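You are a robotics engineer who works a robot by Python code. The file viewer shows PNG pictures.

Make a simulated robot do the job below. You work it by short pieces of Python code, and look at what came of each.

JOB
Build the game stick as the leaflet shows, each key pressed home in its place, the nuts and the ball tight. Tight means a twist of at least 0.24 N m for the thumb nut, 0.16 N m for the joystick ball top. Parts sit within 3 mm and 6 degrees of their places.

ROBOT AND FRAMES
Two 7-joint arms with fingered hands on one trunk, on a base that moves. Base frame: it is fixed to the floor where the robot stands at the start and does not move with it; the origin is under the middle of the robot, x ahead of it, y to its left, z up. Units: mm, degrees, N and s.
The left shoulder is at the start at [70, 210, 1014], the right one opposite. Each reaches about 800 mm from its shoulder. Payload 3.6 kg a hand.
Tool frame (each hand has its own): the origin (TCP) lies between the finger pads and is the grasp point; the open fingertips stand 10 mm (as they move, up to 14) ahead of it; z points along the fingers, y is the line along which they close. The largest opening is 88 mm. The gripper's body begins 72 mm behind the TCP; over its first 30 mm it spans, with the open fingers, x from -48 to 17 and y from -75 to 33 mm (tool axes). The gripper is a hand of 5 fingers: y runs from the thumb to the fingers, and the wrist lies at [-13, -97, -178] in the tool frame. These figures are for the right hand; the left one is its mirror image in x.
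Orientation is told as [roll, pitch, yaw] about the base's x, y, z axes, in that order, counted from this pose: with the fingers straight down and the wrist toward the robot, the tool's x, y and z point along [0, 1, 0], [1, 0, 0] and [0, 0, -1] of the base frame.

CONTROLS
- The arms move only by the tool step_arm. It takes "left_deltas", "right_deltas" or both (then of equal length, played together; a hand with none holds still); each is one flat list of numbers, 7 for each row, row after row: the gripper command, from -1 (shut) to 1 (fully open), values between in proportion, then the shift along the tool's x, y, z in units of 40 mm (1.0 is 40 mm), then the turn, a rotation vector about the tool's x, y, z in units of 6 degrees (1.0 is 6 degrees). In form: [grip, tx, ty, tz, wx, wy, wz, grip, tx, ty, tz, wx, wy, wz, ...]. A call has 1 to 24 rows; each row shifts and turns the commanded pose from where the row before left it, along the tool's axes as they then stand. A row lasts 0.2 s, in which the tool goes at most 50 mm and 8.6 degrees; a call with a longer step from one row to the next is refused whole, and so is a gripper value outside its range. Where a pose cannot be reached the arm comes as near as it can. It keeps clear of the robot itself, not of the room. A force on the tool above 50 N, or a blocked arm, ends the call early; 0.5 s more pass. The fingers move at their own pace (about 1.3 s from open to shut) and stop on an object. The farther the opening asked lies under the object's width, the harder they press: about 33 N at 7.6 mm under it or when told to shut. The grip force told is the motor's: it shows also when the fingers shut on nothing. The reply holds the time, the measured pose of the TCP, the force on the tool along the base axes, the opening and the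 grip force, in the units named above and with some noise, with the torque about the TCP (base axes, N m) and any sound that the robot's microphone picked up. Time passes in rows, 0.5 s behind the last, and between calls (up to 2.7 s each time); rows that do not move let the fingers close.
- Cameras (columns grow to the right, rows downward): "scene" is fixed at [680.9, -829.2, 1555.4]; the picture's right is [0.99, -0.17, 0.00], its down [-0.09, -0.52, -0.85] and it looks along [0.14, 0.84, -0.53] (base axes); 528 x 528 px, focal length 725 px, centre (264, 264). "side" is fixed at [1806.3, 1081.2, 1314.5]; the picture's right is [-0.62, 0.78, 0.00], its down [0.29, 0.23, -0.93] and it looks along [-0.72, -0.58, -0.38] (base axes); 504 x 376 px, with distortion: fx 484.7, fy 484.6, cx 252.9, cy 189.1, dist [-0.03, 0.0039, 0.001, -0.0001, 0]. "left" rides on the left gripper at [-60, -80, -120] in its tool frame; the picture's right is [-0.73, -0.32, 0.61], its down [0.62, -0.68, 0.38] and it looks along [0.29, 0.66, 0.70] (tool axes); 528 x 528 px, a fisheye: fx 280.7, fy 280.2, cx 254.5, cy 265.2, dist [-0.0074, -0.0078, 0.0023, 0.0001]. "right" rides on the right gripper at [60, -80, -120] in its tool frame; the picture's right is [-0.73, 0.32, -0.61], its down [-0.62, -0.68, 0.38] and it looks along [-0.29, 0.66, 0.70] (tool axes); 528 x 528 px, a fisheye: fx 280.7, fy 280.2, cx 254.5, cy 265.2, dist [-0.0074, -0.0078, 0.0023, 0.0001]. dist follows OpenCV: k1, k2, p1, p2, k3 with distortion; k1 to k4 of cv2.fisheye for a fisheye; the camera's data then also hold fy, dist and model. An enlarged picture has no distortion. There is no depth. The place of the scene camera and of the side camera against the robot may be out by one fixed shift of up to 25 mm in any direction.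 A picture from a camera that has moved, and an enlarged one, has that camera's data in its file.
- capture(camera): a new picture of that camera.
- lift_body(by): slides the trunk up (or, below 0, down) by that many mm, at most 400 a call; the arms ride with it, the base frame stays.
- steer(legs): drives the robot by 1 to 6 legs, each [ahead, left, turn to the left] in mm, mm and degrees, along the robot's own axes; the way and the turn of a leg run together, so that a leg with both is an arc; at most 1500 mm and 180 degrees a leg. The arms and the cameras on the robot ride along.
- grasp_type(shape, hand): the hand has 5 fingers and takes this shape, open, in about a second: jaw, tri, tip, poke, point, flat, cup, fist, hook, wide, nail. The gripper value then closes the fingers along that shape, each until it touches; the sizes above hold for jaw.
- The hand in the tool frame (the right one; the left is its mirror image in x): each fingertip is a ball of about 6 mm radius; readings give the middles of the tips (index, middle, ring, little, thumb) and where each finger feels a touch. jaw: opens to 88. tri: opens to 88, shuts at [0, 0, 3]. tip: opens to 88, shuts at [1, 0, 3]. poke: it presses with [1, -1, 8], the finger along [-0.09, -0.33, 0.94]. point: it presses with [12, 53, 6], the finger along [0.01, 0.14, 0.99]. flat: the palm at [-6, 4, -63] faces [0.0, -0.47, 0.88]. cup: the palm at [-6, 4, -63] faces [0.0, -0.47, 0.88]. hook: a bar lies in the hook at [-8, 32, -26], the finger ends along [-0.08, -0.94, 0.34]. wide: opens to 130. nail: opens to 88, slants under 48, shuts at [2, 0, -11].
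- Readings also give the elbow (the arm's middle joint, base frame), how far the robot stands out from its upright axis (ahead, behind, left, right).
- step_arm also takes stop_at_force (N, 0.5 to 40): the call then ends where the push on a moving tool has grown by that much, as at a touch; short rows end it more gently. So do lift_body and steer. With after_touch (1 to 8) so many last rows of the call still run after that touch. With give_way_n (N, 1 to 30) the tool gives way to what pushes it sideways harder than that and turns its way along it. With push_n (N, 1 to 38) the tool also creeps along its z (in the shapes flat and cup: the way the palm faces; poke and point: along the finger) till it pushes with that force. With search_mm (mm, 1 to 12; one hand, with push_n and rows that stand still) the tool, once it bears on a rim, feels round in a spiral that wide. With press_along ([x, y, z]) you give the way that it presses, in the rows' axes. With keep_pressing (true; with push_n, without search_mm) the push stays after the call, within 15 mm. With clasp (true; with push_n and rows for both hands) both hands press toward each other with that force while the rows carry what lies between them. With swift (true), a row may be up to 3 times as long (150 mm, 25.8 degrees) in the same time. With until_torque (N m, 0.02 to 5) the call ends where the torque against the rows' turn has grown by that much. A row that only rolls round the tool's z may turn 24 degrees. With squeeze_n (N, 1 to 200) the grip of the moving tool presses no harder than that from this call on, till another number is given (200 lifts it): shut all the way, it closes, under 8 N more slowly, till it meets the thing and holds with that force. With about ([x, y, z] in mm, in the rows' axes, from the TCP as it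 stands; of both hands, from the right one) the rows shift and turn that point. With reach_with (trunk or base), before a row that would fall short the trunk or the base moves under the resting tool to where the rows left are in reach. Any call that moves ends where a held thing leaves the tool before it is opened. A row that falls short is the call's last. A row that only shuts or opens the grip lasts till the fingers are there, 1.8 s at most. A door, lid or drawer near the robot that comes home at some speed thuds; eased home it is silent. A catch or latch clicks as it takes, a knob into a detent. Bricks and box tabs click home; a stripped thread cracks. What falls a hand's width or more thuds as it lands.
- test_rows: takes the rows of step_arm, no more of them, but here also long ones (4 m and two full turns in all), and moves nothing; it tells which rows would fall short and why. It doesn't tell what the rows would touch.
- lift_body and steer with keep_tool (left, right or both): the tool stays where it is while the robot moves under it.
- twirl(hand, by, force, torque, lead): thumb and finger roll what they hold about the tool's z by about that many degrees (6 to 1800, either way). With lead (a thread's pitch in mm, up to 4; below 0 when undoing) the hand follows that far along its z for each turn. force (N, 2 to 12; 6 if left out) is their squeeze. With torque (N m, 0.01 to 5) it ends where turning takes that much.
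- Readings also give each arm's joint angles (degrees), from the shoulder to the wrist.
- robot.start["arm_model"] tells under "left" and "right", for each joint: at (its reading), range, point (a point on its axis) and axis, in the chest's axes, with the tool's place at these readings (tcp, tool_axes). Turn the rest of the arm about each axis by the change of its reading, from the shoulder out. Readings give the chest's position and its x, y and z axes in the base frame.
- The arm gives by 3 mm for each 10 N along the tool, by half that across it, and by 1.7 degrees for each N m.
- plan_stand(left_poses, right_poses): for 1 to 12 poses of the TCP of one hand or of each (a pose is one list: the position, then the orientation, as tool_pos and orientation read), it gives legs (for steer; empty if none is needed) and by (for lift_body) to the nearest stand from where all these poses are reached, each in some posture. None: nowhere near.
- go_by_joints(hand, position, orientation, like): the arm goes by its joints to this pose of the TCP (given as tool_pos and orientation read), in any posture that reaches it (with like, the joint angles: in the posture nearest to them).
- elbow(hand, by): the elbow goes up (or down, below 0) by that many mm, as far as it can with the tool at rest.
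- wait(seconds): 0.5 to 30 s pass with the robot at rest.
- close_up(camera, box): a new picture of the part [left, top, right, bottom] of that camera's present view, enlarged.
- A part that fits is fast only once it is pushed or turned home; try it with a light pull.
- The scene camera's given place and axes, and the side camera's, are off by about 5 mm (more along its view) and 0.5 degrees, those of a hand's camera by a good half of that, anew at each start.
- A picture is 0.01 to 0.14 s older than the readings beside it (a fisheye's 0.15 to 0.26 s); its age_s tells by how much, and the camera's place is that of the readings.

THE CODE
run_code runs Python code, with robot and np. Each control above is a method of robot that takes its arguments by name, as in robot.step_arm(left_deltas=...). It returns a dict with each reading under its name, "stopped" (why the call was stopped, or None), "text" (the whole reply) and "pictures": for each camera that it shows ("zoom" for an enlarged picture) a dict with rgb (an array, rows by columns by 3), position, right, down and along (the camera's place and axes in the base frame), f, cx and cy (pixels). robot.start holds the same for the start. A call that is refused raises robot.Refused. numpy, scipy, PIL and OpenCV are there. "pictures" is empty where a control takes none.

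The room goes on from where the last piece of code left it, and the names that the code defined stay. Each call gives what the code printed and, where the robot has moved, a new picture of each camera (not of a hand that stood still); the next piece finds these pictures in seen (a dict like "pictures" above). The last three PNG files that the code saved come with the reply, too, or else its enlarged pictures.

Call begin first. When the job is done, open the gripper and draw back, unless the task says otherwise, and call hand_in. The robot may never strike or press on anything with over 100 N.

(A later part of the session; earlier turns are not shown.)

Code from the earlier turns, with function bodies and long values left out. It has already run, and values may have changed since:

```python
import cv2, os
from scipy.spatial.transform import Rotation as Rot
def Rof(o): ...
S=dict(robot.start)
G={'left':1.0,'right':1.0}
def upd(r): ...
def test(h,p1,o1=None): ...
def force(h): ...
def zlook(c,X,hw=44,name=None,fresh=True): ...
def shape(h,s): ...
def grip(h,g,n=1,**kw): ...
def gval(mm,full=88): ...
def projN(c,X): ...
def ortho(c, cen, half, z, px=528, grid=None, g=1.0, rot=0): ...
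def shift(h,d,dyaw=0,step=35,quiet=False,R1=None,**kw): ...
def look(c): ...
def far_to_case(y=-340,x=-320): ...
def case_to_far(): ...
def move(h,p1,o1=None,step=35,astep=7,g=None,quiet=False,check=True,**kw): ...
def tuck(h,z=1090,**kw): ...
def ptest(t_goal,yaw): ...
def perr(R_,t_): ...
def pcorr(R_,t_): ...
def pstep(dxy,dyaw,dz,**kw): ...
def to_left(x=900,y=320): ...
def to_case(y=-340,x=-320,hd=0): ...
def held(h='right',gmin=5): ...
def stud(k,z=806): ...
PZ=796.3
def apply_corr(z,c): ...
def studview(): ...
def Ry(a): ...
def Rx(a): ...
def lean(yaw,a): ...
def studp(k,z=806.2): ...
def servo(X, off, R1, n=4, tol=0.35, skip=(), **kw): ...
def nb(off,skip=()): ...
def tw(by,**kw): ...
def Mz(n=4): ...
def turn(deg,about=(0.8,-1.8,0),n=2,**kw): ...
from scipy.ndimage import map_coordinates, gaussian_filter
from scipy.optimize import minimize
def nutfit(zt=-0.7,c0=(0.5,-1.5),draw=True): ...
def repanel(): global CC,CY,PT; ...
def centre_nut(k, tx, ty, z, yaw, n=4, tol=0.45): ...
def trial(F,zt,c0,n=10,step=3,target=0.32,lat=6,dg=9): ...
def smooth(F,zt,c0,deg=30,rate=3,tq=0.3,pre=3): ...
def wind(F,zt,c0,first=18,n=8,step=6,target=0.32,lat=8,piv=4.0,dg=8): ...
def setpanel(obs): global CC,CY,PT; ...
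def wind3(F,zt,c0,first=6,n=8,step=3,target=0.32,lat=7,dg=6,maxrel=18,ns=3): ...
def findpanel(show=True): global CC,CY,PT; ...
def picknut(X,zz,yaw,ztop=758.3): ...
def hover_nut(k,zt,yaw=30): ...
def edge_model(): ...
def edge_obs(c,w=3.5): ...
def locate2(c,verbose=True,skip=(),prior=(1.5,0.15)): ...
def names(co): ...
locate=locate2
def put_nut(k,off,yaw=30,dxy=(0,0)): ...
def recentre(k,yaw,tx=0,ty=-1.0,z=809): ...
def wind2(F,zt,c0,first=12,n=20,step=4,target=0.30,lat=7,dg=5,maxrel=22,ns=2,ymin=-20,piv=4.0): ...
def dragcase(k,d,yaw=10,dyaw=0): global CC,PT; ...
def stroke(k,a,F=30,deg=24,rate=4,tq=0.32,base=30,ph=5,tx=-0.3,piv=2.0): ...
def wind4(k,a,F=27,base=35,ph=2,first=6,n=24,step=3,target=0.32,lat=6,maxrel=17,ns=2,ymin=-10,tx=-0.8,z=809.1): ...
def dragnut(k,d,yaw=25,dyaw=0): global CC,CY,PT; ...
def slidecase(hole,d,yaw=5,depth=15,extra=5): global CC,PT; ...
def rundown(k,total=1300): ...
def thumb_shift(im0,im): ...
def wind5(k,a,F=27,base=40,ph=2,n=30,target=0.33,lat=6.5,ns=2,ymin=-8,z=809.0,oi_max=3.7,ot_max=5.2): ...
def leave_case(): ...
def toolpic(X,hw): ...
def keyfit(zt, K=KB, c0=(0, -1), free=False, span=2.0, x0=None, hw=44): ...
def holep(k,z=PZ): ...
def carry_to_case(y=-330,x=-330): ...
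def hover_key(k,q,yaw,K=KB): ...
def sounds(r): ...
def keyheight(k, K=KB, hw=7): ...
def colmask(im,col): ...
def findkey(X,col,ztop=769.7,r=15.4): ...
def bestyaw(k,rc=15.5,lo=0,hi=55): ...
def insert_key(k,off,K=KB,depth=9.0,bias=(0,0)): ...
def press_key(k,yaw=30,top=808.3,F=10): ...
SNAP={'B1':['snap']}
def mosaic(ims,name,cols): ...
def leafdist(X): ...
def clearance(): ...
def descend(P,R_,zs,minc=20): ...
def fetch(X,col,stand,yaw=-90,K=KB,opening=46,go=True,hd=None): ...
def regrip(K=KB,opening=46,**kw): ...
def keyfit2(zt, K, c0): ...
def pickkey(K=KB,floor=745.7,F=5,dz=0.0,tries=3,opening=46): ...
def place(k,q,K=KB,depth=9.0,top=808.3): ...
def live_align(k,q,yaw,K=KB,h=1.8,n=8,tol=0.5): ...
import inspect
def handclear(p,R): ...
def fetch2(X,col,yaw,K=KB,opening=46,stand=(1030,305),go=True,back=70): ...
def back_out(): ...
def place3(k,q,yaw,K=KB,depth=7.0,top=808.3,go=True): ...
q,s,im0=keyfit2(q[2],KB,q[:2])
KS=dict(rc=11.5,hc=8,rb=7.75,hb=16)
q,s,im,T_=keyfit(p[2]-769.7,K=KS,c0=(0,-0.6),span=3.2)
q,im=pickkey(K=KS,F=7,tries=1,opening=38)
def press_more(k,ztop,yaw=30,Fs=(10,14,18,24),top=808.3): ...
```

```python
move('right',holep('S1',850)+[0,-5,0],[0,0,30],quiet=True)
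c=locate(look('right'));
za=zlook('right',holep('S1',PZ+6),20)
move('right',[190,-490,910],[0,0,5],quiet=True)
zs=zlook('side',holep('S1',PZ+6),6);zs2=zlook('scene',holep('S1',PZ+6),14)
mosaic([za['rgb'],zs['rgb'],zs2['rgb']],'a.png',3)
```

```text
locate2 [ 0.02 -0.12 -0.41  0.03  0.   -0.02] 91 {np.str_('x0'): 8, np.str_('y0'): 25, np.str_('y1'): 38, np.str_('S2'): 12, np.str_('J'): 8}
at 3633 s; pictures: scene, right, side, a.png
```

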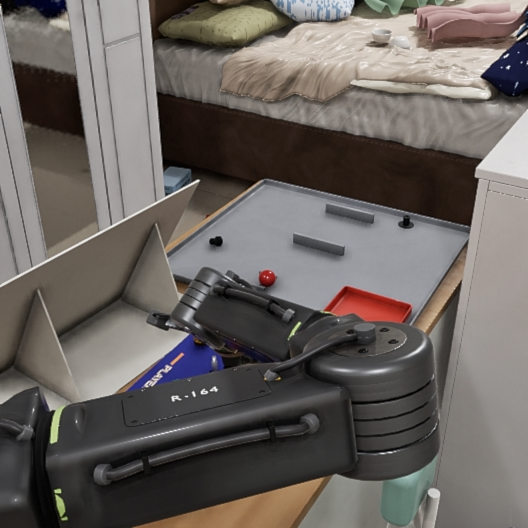

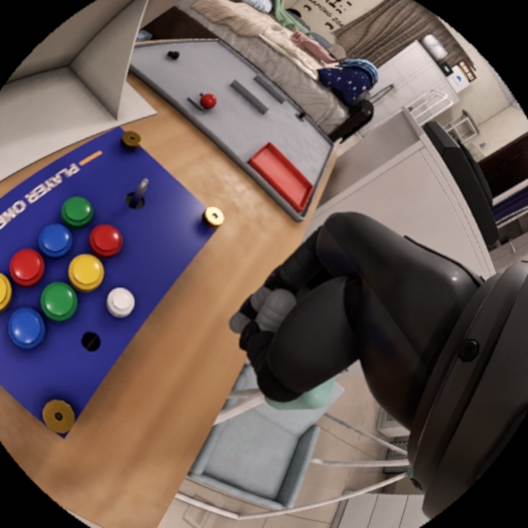

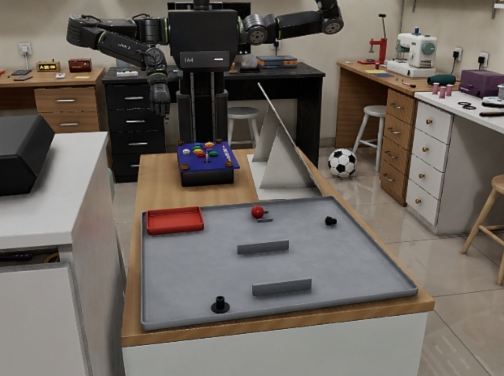

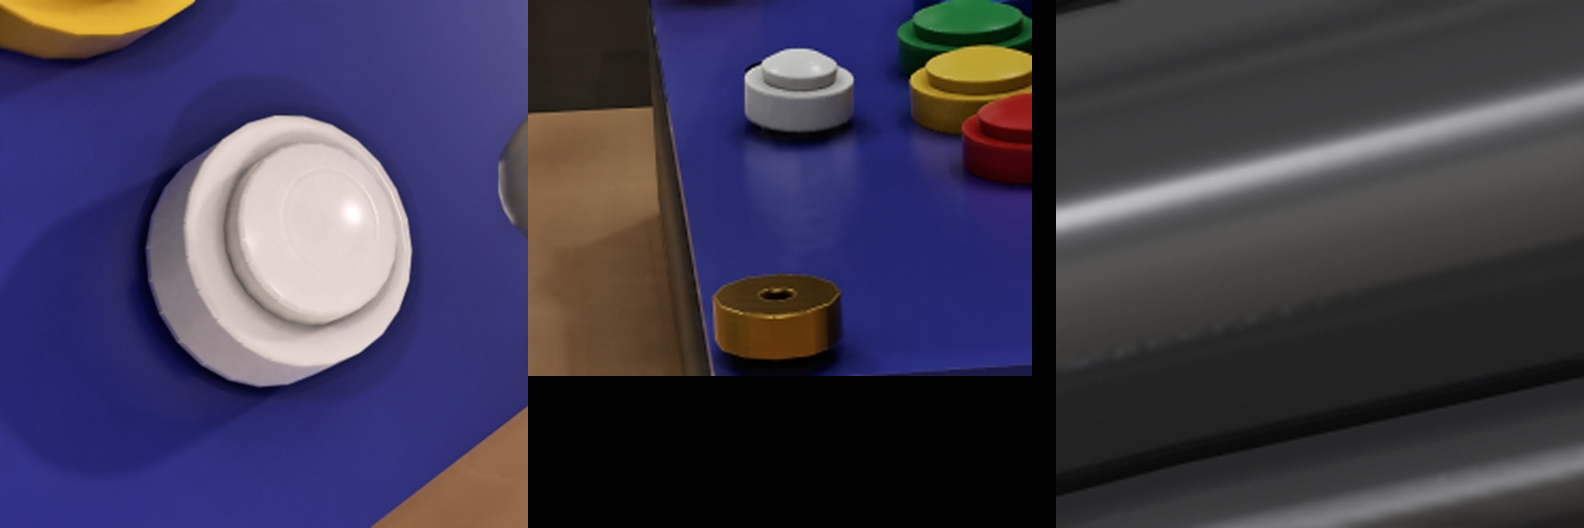

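```python
PK2=np.array([3.8,3.0,9.3])
move('right',holep('S1',845),[0,0,30],quiet=True)
c=servo(holep('S1',815)+[0,0.7,0],PK2,[0,0,30],tol=0.6,n=5,stop_at_force=3)
r=shift('right',[0,0,-10],step=1.0,stop_at_force=3,quiet=True);print(sounds(r));nb(PK2)
for i in range(4):
    r=shift('right',[0,0,-1.6],step=0.8,quiet=True);snd=sounds(r);print(snd);nb(PK2)
    if snd or force('right')[2]>13: break
zz=zlook('right',holep('S1',PZ+8),40);zs=zlook('side',holep('S1',PZ+6),6)
shift('right',[0,0,30],quiet=True);zs2=zlook('side',holep('S1',PZ+6),6)
mosaic([zz['rgb'],zs['rgb'],zs2['rgb']],'a.png',3)
```

```text
err [ -1.58  -5.45 -20.25] ori [-0.2 -0.3 30.2]
err [-0.25 -0.41  0.73] ori [-0.2  0.3 30.2]
[]
pt [ 191.45 -433.06  811.11] F [-0.64 -0.21  0.99] M [-0.03, -0.01, -0.01] gap 0.0 [4.2, 3.8, 9.7] None
[]
pt [ 191.68 -432.95  810.96] F [-0.43 -0.56  3.97] M [0.01, 0.01, -0.01] gap 0.0 [3.5, 3.9, 8.6] None
[]
pt [ 191.89 -433.13  810.42] F [ 1.52 -0.12  7.03] M [0.05, 0.01, -0.01] gap 0.0 [3.8, 2.5, 9.2] None
[]
pt [ 192.02 -433.42  809.54] F [ 1.79 -0.08  7.58] M [0.02, 0.01, 0.02] gap 0.0 [4.0, 1.7, 7.6] None
[]
pt [ 191.92 -433.4   809.47] F [ 1.22 -0.35  9.4 ] M [0.01, 0.05, -0.02] gap 0.0 [3.6, 2.1, 8.1] None
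at 3646 s; pictures: scene, right, side, a.png
```

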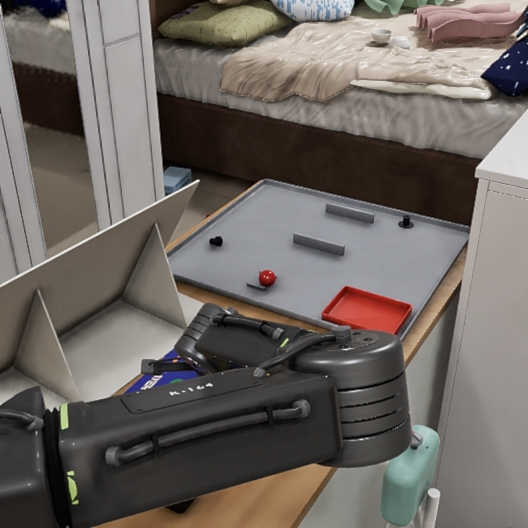

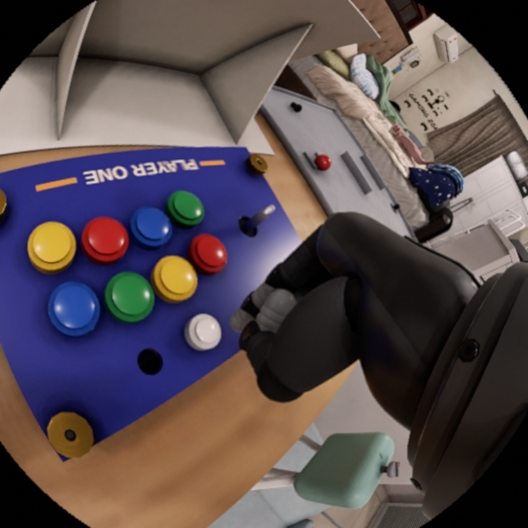

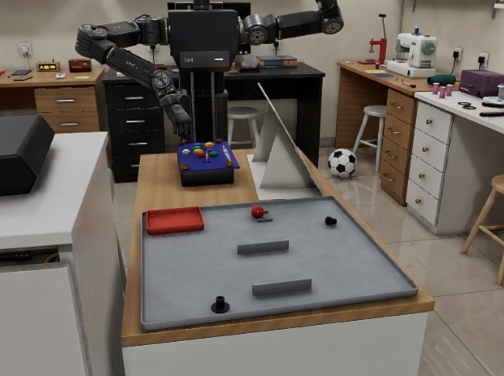

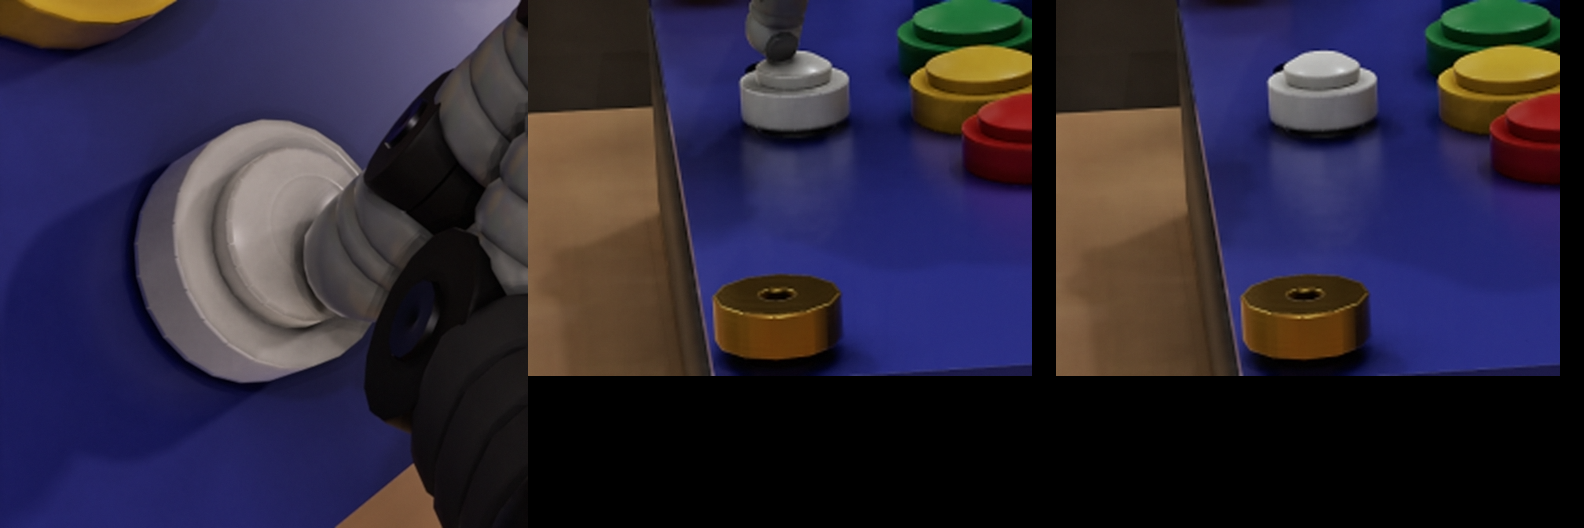

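```python
PK2=np.array([0.3,2.2,9.3])
c=servo(holep('S1',815),PK2,[0,0,30],tol=0.6,n=5,stop_at_force=3)
r=shift('right',[0,0,-10],step=1.0,stop_at_force=2,quiet=True);print(sounds(r));nb(PK2)
zz0=zlook('right',holep('S1',PZ+10),30);zs0=zlook('side',holep('S1',PZ+6),6)
for i in range(5):
    r=shift('right',[0,0,-1.8],step=0.9,quiet=True);snd=sounds(r);print(snd);nb(PK2)
    if snd or force('right')[2]>13: break
zz=zlook('right',holep('S1',PZ+10),30);zs=zlook('side',holep('S1',PZ+6),6)
shift('right',[0,0,30],quiet=True);zs2=zlook('side',holep('S1',PZ+6),6)
mosaic([zz0['rgb'],zs0['rgb'],zs2['rgb'],zz['rgb'],zs['rgb']],'a.png',3)
```

```text
err [ -1.98   2.77 -19.42] ori [-0.1  0.2 30.1]
err [0.86 0.14 0.05] ori [ 0.2  0.1 29.8]
err [ 0.08 -0.33  0.38] ori [ 0.2  0.  29.8]
[]
pt [ 191.79 -433.72  810.63] F [0.21 0.16 0.17] M [-0.01, 0.01, 0.04] gap 0.0 [3.6, 2.1, 8.1] None
[]
pt [ 191.39 -434.02  809.81] F [0.78 0.1  2.76] M [0.02, 0.01, 0.01] gap 0.0 [4.4, 2.9, 9.6] None
[]
pt [ 191.54 -433.59  810.03] F [0.04 0.42 8.27] M [0.07, 0.03, -0.02] gap 0.0 [3.7, 2.9, 8.5] None
[]
pt [ 192.05 -433.1   809.12] F [0.24 0.13 9.63] M [0.05, 0.04, 0.02] gap 0.0 [4.1, 3.3, 9.1] None
[]
pt [ 191.5  -433.82  808.05] F [-0.83 -0.17 12.25] M [0.03, 0.07, 0.02] gap 0.0 [3.9, 2.4, 8.1] None
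at 3658 s; pictures: scene, side, a.png
```

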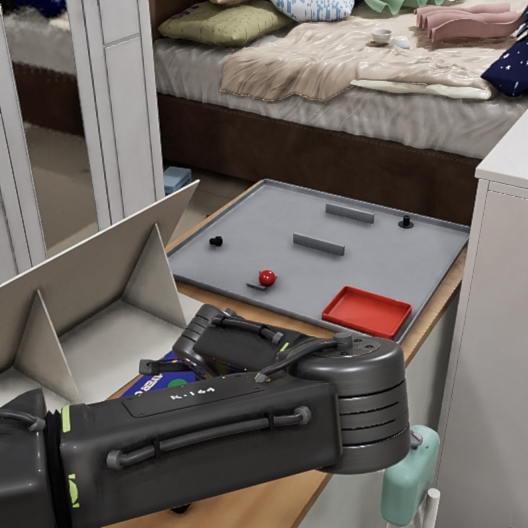

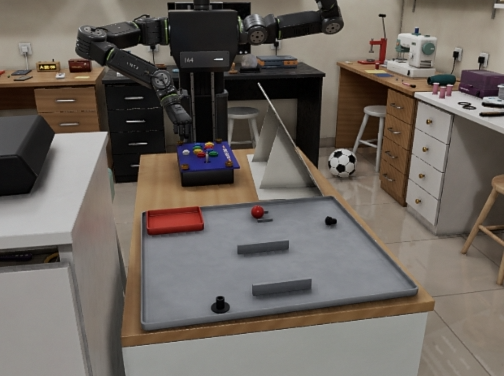

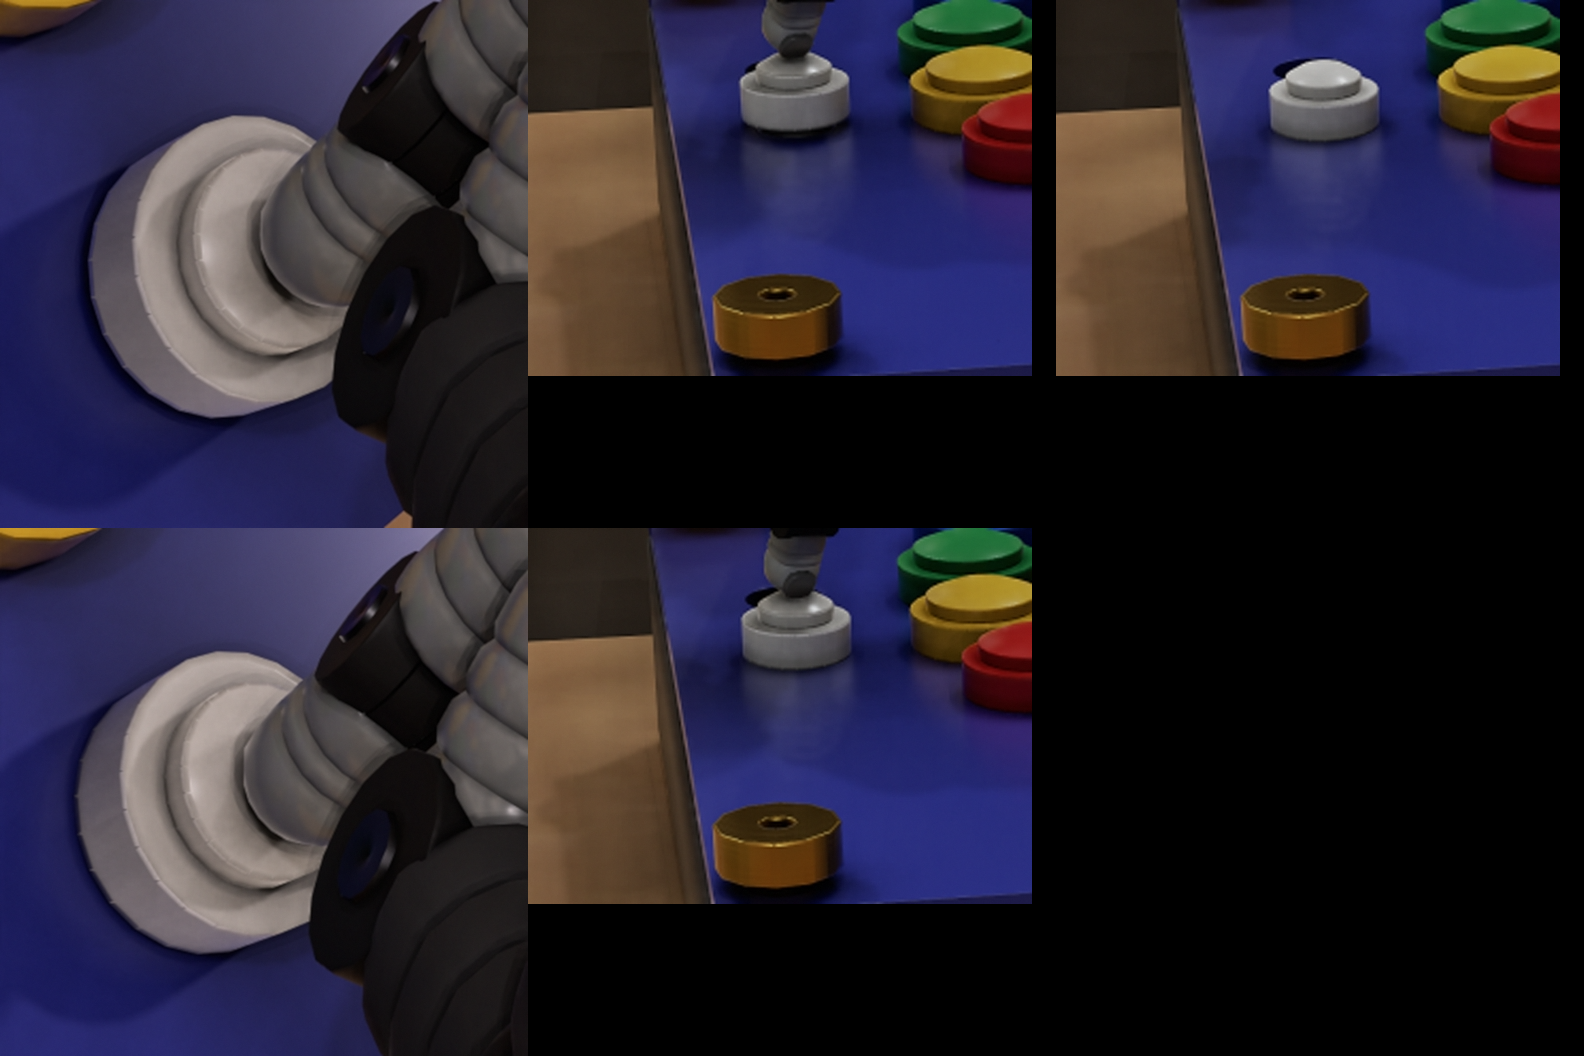

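```python
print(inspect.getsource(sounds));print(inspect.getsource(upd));print('heard' in S['text'],S['text'][-200:])
c=servo(holep('S1',813),PK2,[0,0,30],tol=0.6,n=5,stop_at_force=3)
r=shift('right',[0,0,-10],step=1.0,stop_at_force=2,quiet=True);print(sounds(r));nb(PK2)
for i in range(6):
    r=shift('right',[0,0,-1.8],step=0.9,quiet=True);snd=sounds(r);print(snd);nb(PK2)
    if snd or force('right')[2]>17: break
r=upd(robot.wait(seconds=1));print(sounds(r))
zz=zlook('right',holep('S1',PZ+10),30);zs=zlook('side',holep('S1',PZ+6),6)
r=shift('right',[0,0,30],quiet=True);print(sounds(r));zs2=zlook('side',holep('S1',PZ+6),6)
mosaic([zz['rgb'],zs['rgb'],zs2['rgb']],'a.png',3)
```

```text
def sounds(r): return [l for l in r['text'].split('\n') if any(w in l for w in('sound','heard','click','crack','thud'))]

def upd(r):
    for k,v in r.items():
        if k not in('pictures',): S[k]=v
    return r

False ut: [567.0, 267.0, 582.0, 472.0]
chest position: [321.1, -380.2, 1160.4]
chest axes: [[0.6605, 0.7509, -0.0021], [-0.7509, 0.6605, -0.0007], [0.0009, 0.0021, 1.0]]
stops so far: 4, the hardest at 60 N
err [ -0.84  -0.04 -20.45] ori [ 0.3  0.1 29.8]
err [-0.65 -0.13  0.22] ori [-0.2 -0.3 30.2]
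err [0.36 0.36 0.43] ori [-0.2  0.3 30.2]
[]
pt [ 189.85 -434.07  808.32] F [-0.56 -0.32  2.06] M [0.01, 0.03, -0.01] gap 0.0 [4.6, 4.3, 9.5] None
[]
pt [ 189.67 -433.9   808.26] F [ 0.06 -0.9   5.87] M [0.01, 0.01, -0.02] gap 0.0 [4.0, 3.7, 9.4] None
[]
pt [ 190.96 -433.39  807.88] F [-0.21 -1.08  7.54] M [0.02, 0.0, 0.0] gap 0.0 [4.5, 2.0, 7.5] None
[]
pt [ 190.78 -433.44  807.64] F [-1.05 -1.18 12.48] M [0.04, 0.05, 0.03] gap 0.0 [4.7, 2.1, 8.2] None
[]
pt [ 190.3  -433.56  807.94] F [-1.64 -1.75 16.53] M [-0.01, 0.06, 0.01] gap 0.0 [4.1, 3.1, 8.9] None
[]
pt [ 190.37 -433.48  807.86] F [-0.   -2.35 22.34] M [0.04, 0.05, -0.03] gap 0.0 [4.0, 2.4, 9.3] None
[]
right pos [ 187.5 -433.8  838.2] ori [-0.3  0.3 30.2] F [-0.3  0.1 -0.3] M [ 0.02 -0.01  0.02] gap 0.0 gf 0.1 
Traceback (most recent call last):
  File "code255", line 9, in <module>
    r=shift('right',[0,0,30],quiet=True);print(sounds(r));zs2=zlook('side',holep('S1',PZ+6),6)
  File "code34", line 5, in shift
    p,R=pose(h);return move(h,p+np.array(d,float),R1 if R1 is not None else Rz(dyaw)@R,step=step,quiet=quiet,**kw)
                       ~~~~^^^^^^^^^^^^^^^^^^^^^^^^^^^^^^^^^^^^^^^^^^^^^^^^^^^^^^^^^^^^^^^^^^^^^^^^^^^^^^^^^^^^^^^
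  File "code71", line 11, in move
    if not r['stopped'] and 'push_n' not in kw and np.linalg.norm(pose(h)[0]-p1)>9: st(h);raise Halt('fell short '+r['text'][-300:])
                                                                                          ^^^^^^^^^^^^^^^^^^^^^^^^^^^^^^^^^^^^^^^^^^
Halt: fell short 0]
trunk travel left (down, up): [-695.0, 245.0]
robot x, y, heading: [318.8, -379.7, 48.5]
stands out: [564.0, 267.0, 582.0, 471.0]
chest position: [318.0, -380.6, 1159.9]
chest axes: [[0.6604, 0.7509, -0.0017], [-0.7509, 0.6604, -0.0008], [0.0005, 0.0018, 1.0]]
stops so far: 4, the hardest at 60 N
at 3673 s; pictures: scene, right, side, 5005_zoom.png, 5007_zoom.png
```

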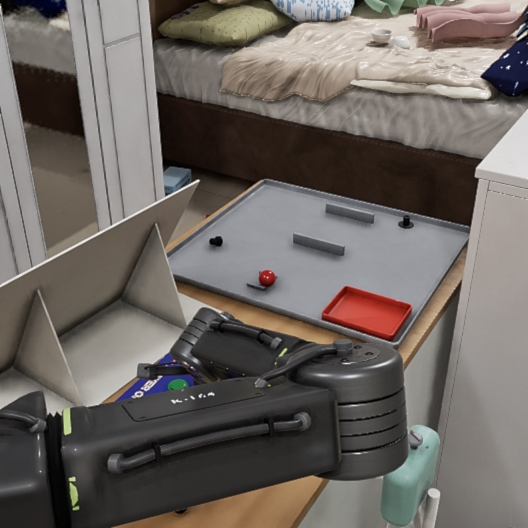

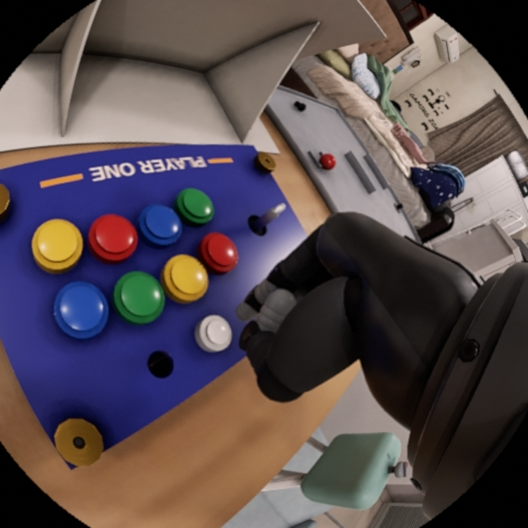

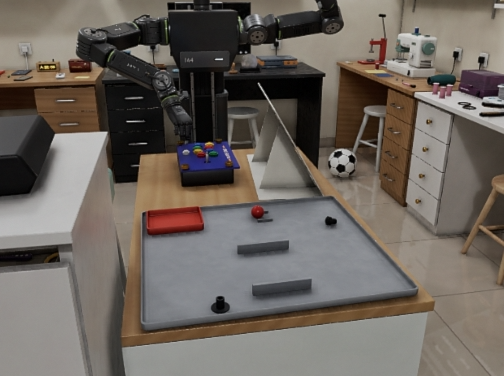

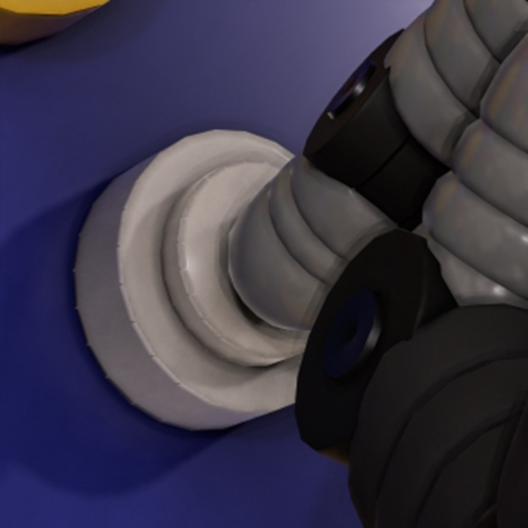

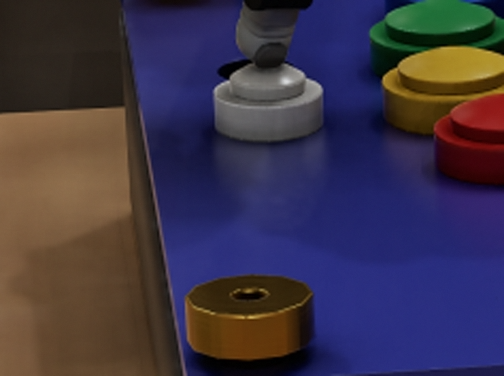

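```python
HEARD=[]
def _wrap(name):
    f=getattr(robot,name)
    if getattr(f,'_w',False): return
    def g(*a,**k):
        r=f(*a,**k)
        for l in r.get('text','').split('\n'):
            if l.startswith('heard'): HEARD.append((name,r.get('time',None),l));print('   >>',name,l)
        return r
    g._w=True;setattr(robot,name,g)
for n_ in('step_arm','capture','close_up','wait','grasp_type','steer','lift_body','twirl','test_rows'): _wrap(n_)
r=robot.capture(camera='side');print(r['text'][:600]);print(list(r))
```

```text
taken
['stopped', 'text', 'taken', 'pictures']
at 3673 s; pictures: none, as the robot has not moved
```

```python
shape('right','tip');grip('right',gval(38),squeeze_n=5);leave_case();case_to_far()
descend([800,-130],[0,0,-170],(1040,940))
descend([715,-92],[0,0,-180],(870,820))
c=look('right');im=ortho(c,[692,-90],40,757.3,px=528);zz=zlook('right',[692,-90,757],45);mosaic([im,zz['rgb']],'a.png',2)
print(S['right_joint angles'])
def Rlean(yaw,th): return Rof([0,0,yaw])@Rot.from_euler('y',th,degrees=True).as_matrix()
for th in(-45,45):
    R_=Rlean(180,th);print(th,'cam',(R_@[60,-80,-120]).round(),test('right',np.array([692,-95,775.]),R_)[:200].split('\n')[0])
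```

```text
tip [[-0.4, 48.8, 2.1], [-7.8, -2.9, -40.7], [-21.6, -5.6, -45.5], [-30.6, -6.9, -52.2], [-0.1, -46.5, 1.6]] 76.5
right pos [ 140.9 -515.8 1087.5] ori [ 0.1 -0.1 -0.7] F [ 0.2 -0.7  0. ] M [-0.01  0.02  0.01] gap 39.4 gf 0.0 
[132.4, 56.2, -114.9, 125.5, 80.0, -71.8, 70.8]
base [522. 369.] heading -92.0 chest z 1150.3 stop None
base [1517.  150.] heading 178.0 chest z 1149.1 stop None
base [1522. -304.] heading -167.1 chest z 1150.0 stop None
base [1354. -314.] heading -168.3 chest z 1149.6 stop None
clear by [353. 251.] elbow [1061.  125. 1186.]
clear by [263. 168.] elbow [1011.   85. 1141.]
[93.4, 58.5, -122.1, 93.5, 48.8, -40.9, 73.6]
-45 cam [  80. -127.   42.] every row is in reach
45 cam [ 80.  42. 127.] every row is in reach
at 3732 s; pictures: scene, right, left, side, a.png
```

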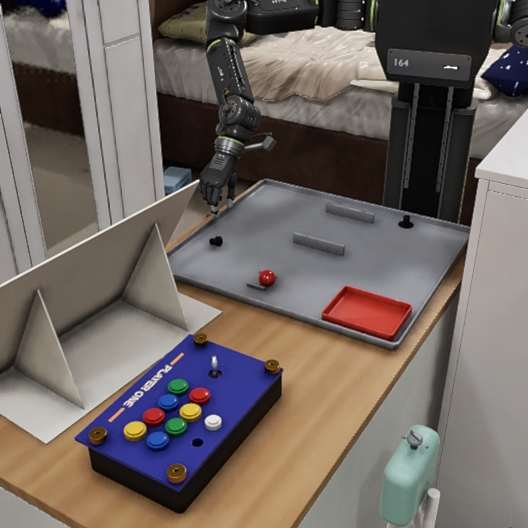

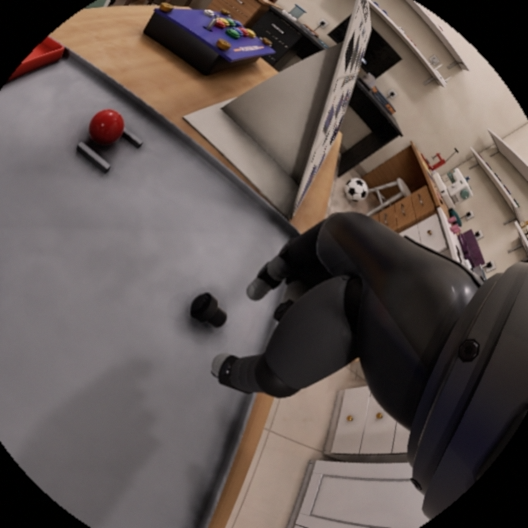

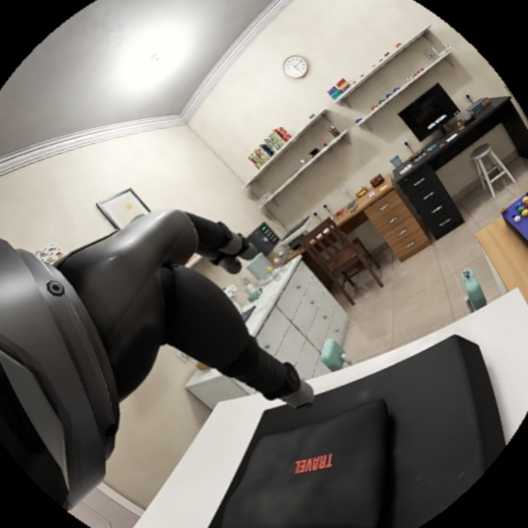

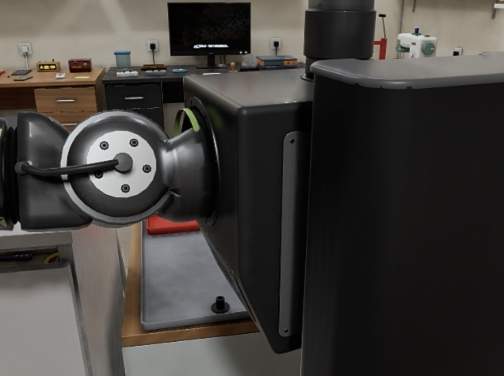

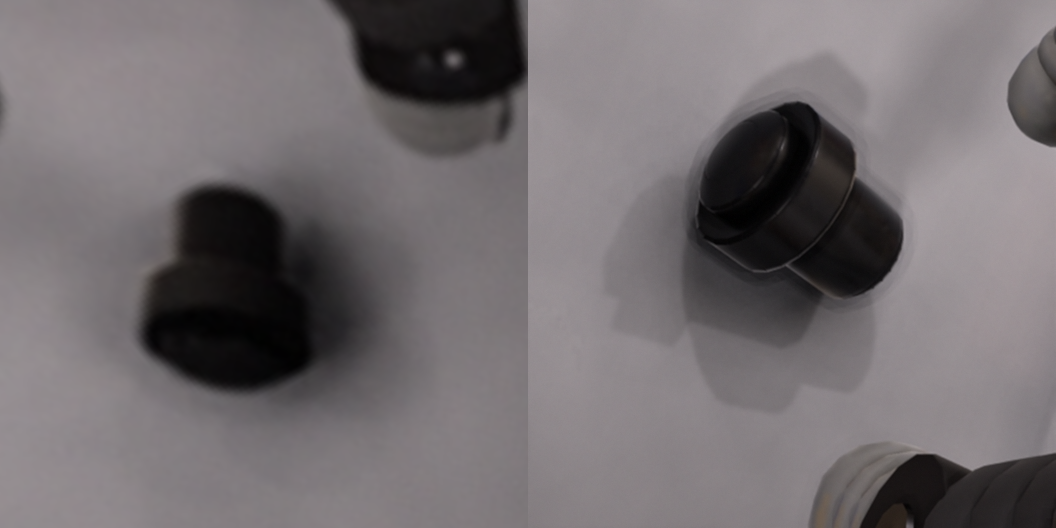

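```python
def rev_pts(C,k,parts,n=40):
    k=np.array(k,float);k/=np.linalg.norm(k);a=np.cross(k,[0.3,0.1,1.] if abs(k[2])<0.8 else [1.,0,0]);a/=np.linalg.norm(a);b=np.cross(k,a)
    t=np.linspace(0,2*np.pi,n,endpoint=False);ring=np.outer(np.cos(t),a)+np.outer(np.sin(t),b)
    return [np.vstack([C+h*k+r*ring for r,h in part]) for part in parts]
KEYS_S=[[(11.55,-4),(11.55,4)],[(7.8,-4),(7.8,-19.3),(7.1,-20)],[(7.7,4),(7.7,6.3),(4,7.7)]]
def sil(cam,C,k,parts,step=5):
    hs=[cv2.convexHull(projN(cam,X).astype(np.float32))[:,0] for X in rev_pts(C,k,parts)];U=[];N=[]
    for i,h in enumerate(hs):
        a=h;b=np.roll(h,-1,0);ctr=h.mean(0)
        for p_,q_ in zip(a,b):
            L=np.linalg.norm(q_-p_);m=max(1,int(round(L/step)));n=np.array([q_[1]-p_[1],p_[0]-q_[0]])/max(L,1e-6)
            if n@(p_-ctr)<0: n=-n
            for t in (np.arange(m)+.5)/m:
                u=p_+(q_-p_)*t
                if all(cv2.pointPolygonTest(h2,(float(u[0]),float(u[1])),False)<0 for j,h2 in enumerate(hs) if j!=i): U.append(u);N.append(n*L/m)
    return np.array(U),np.array(N)
def silfit(zz,fun,v0,steps,parts,sig=(6,2.5,1.2),sign=1,occ=None):
    g0=np.log(zz['rgb'].astype(float).mean(2)+15);v=np.array(v0,float)
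    for sg in sig:
        gx=gaussian_filter(g0,sg,order=(0,1))*sg;gy=gaussian_filter(g0,sg,order=(1,0))*sg
        def sc(v):
            U,N=sil(zz,*fun(v),parts);L=np.linalg.norm(N,axis=1);d=sign*(map_coordinates(gx,U.T[::-1],order=1)*N[:,0]+map_coordinates(gy,U.T[::-1],order=1)*N[:,1])/L
            return -np.sum(np.tanh(d*5)*L)/L.sum()
        r=minimize(sc,v,method='Nelder-Mead',options=dict(initial_simplex=v+np.r_[np.zeros((1,len(v))),np.diag(steps)*sg/3],xatol=.03,fatol=1e-4,maxfev=250));v=r.x
    im=zz['rgb'].copy()
    for u in sil(zz,*fun(v),parts,step=9)[0]: cv2.circle(im,(int(round(u[0])),int(round(u[1]))),1,(0,255,255),-1)
    return v,-r.fun,im
lyingf=lambda v:(np.array([v[0],v[1],757.3]),np.array([np.cos(np.radians(v[2])),np.sin(np.radians(v[2])),0]))
v,s,im=silfit(zz,lyingf,[686,-97,-92],[1,1,5],KEYS_S);print(v,s)
YW=v[2]-90
move('right',[v[0],v[1]-10,830],Rlean(YW,-20),quiet=True)
move('right',[v[0],v[1]-10,795],Rlean(YW,-45),quiet=True,stop_at_force=4);print(S['stopped'],S['right_joint angles'])
zz2=zlook('right',[v[0],v[1]+5,757],45);v2,s2,im2=silfit(zz2,lyingf,v,[1,1,5],KEYS_S);print(v2,s2)
mosaic([im,im2],'a.png',2)
```

```text
[ 686.54 -100.08  -89.22] 0.3907046011796773
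None [84.7, 28.8, -126.1, 72.8, 39.6, -74.2, 67.1]
[685.91 -98.21 -90.1 ] 0.39200332463726134
at 3735 s; pictures: scene, right, side, a.png
```

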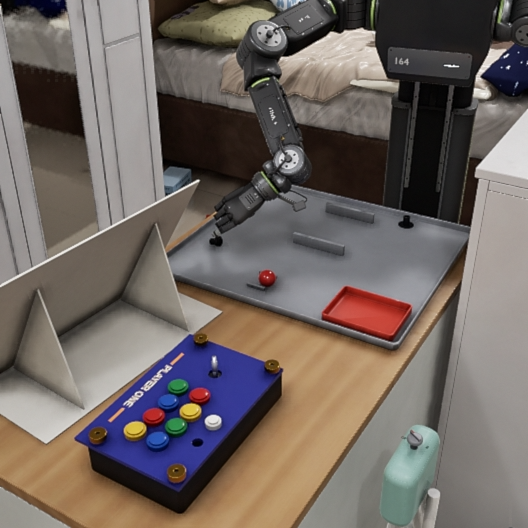

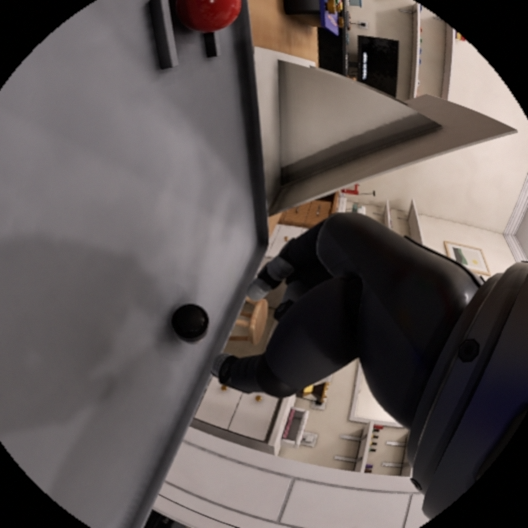

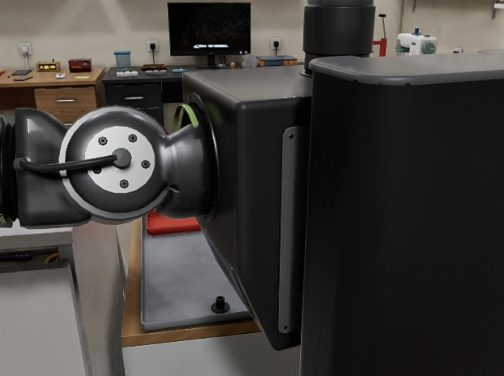

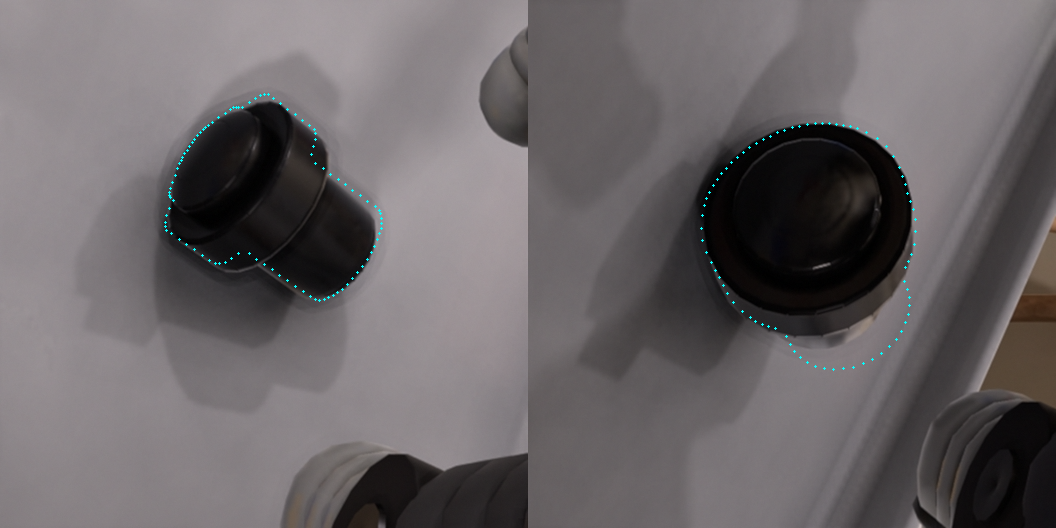

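```python
def lyingf(v):
    t=np.radians(13.4);a=np.radians(v[2]);return np.array([v[0],v[1],757.9]),np.array([np.cos(a)*np.cos(t),np.sin(a)*np.cos(t),np.sin(t)])
v,s,im=silfit(zz,lyingf,[686,-97,-92],[1,1,5],KEYS_S);print(v,s)
v2,s2,im2=silfit(zz2,lyingf,v,[1,1,2],KEYS_S);print(v2,s2)
mosaic([im,im2],'a.png',2)
```

```text
[686.92 -99.4  -82.92] 0.4967583965580976
[686.58 -98.4  -74.8 ] 0.5616371941461188
at 3735 s; pictures: a.png
```

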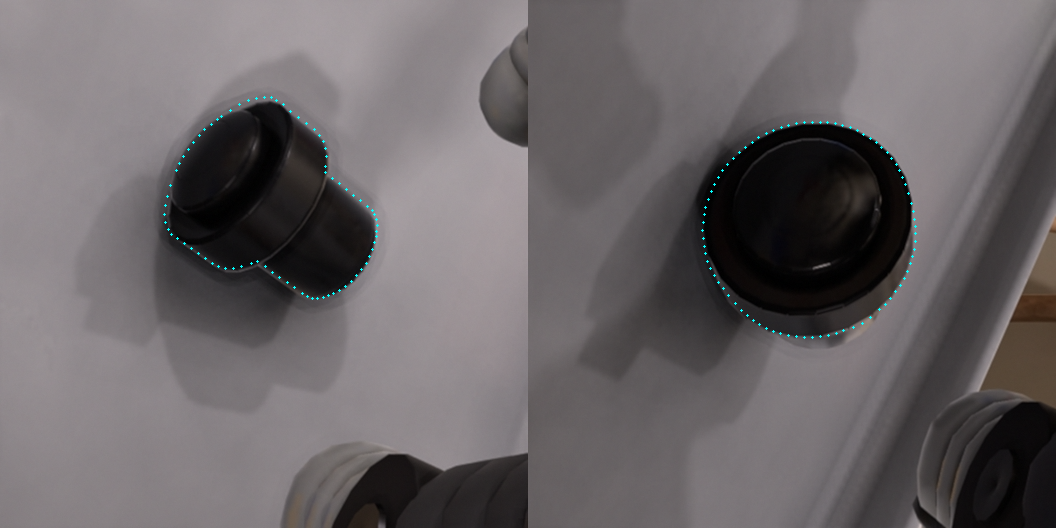

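```python
YW=-173;Ck=np.array([686.7,-98.9,757.9]);TIPC=np.array([-0.3,-0.5,3.2]);R1=Rlean(YW,-40)
move('right',Ck-R1@TIPC+[0,-3,16],R1,quiet=True,stop_at_force=3);print(S['stopped'])
move('right',Ck-R1@TIPC,R1,quiet=True,stop_at_force=3,step=3);print(S['stopped'])
def kview(v):
    zz=zlook('right',[v[0],v[1],758],45);f2=lambda w:lyingf([w[0],w[1],-83])
    w,s,im=silfit(zz,f2,v[:2],[1,1],KEYS_S);p,R=zz['tool'];C=lyingf([w[0],w[1],-83])[0];print('key',w.round(1),'s %.2f'%s,'in tool',(R.T@(C-p)).round(1),'tip z',(p+R@TIPC)[2].round(1));return w,im
w,im=kview(Ck);zs=zlook('scene',Ck,14);mosaic([im,zs['rgb']],'a.png',2)
```

```text
None
None
key [686.9 -97.9] s 0.55 in tool [-2.1 -1.2  4. ] tip z 757.4
at 3739 s; pictures: scene, right, side, a.png
```

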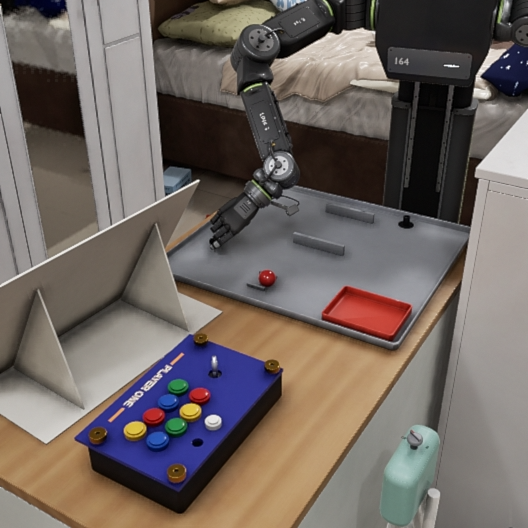

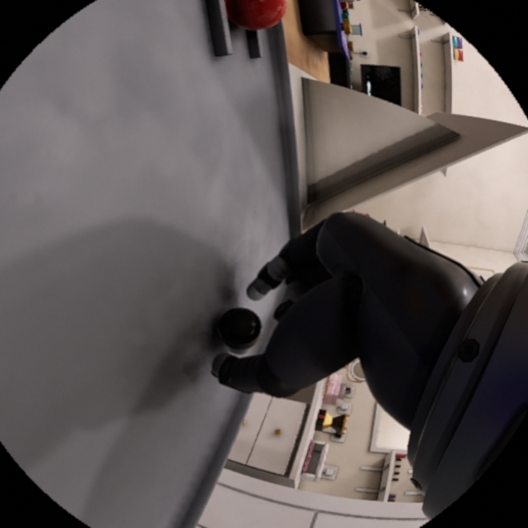

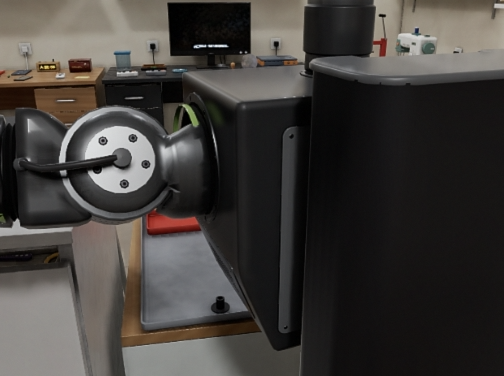

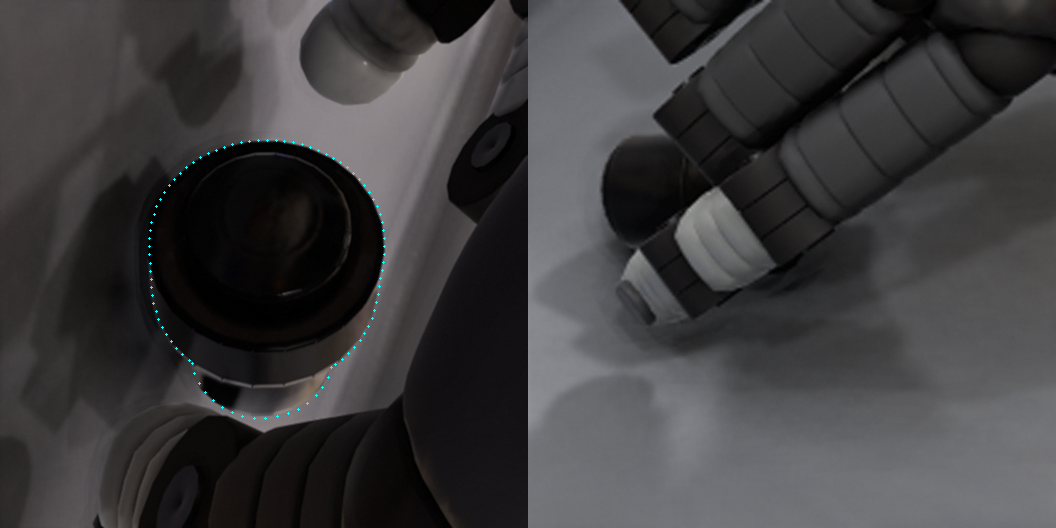

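```python
shift('right',[0.3,1.0,0.5],quiet=True)
w,im=kview(Ck)
grip('right',-1,squeeze_n=4);grip('right',-1,n=2);print(S['right_touch'],S['right_finger_gap'])
shift('right',[0,0,16],step=6,quiet=True);print(S['right_touch'],S['right_finger_gap'])
def heldfit(v0):
    c=look('right');p,R=c['tool'];zz,t=toolpic(p+R@np.array(v0[:3]),44)
    t=dict(t);t['rgb']=zz['rgb']
    def f(v):
        a,b=np.radians(v[3]),np.radians(v[4]);return np.array(v[:3]),np.array([np.sin(a)*np.cos(b),np.sin(b),-np.cos(a)*np.cos(b)])
    return silfit(t,f,v0,[0.7,0.7,0.3,3,3],KEYS_S,sig=(3,1.3))
vh,s,im2=heldfit([-0.5,-0.5,3.2,36.6,0]);print(vh,s);mosaic([im,im2],'a.png',2)
```

```text
key [687. -98.] s 0.55 in tool [-2.  -1.2  4. ] tip z 757.4
[[0.0, 10.9, 2.5], None, None, None, [0.1, -12.1, 2.9]] 18.7
[[0.0, 10.5, 3.3], None, None, None, [0.4, -11.3, 3.1]] 18.1
[-2.18 -0.04  4.18 39.85  2.91] 0.47704757885021487
at 3743 s; pictures: scene, right, side, a.png
```

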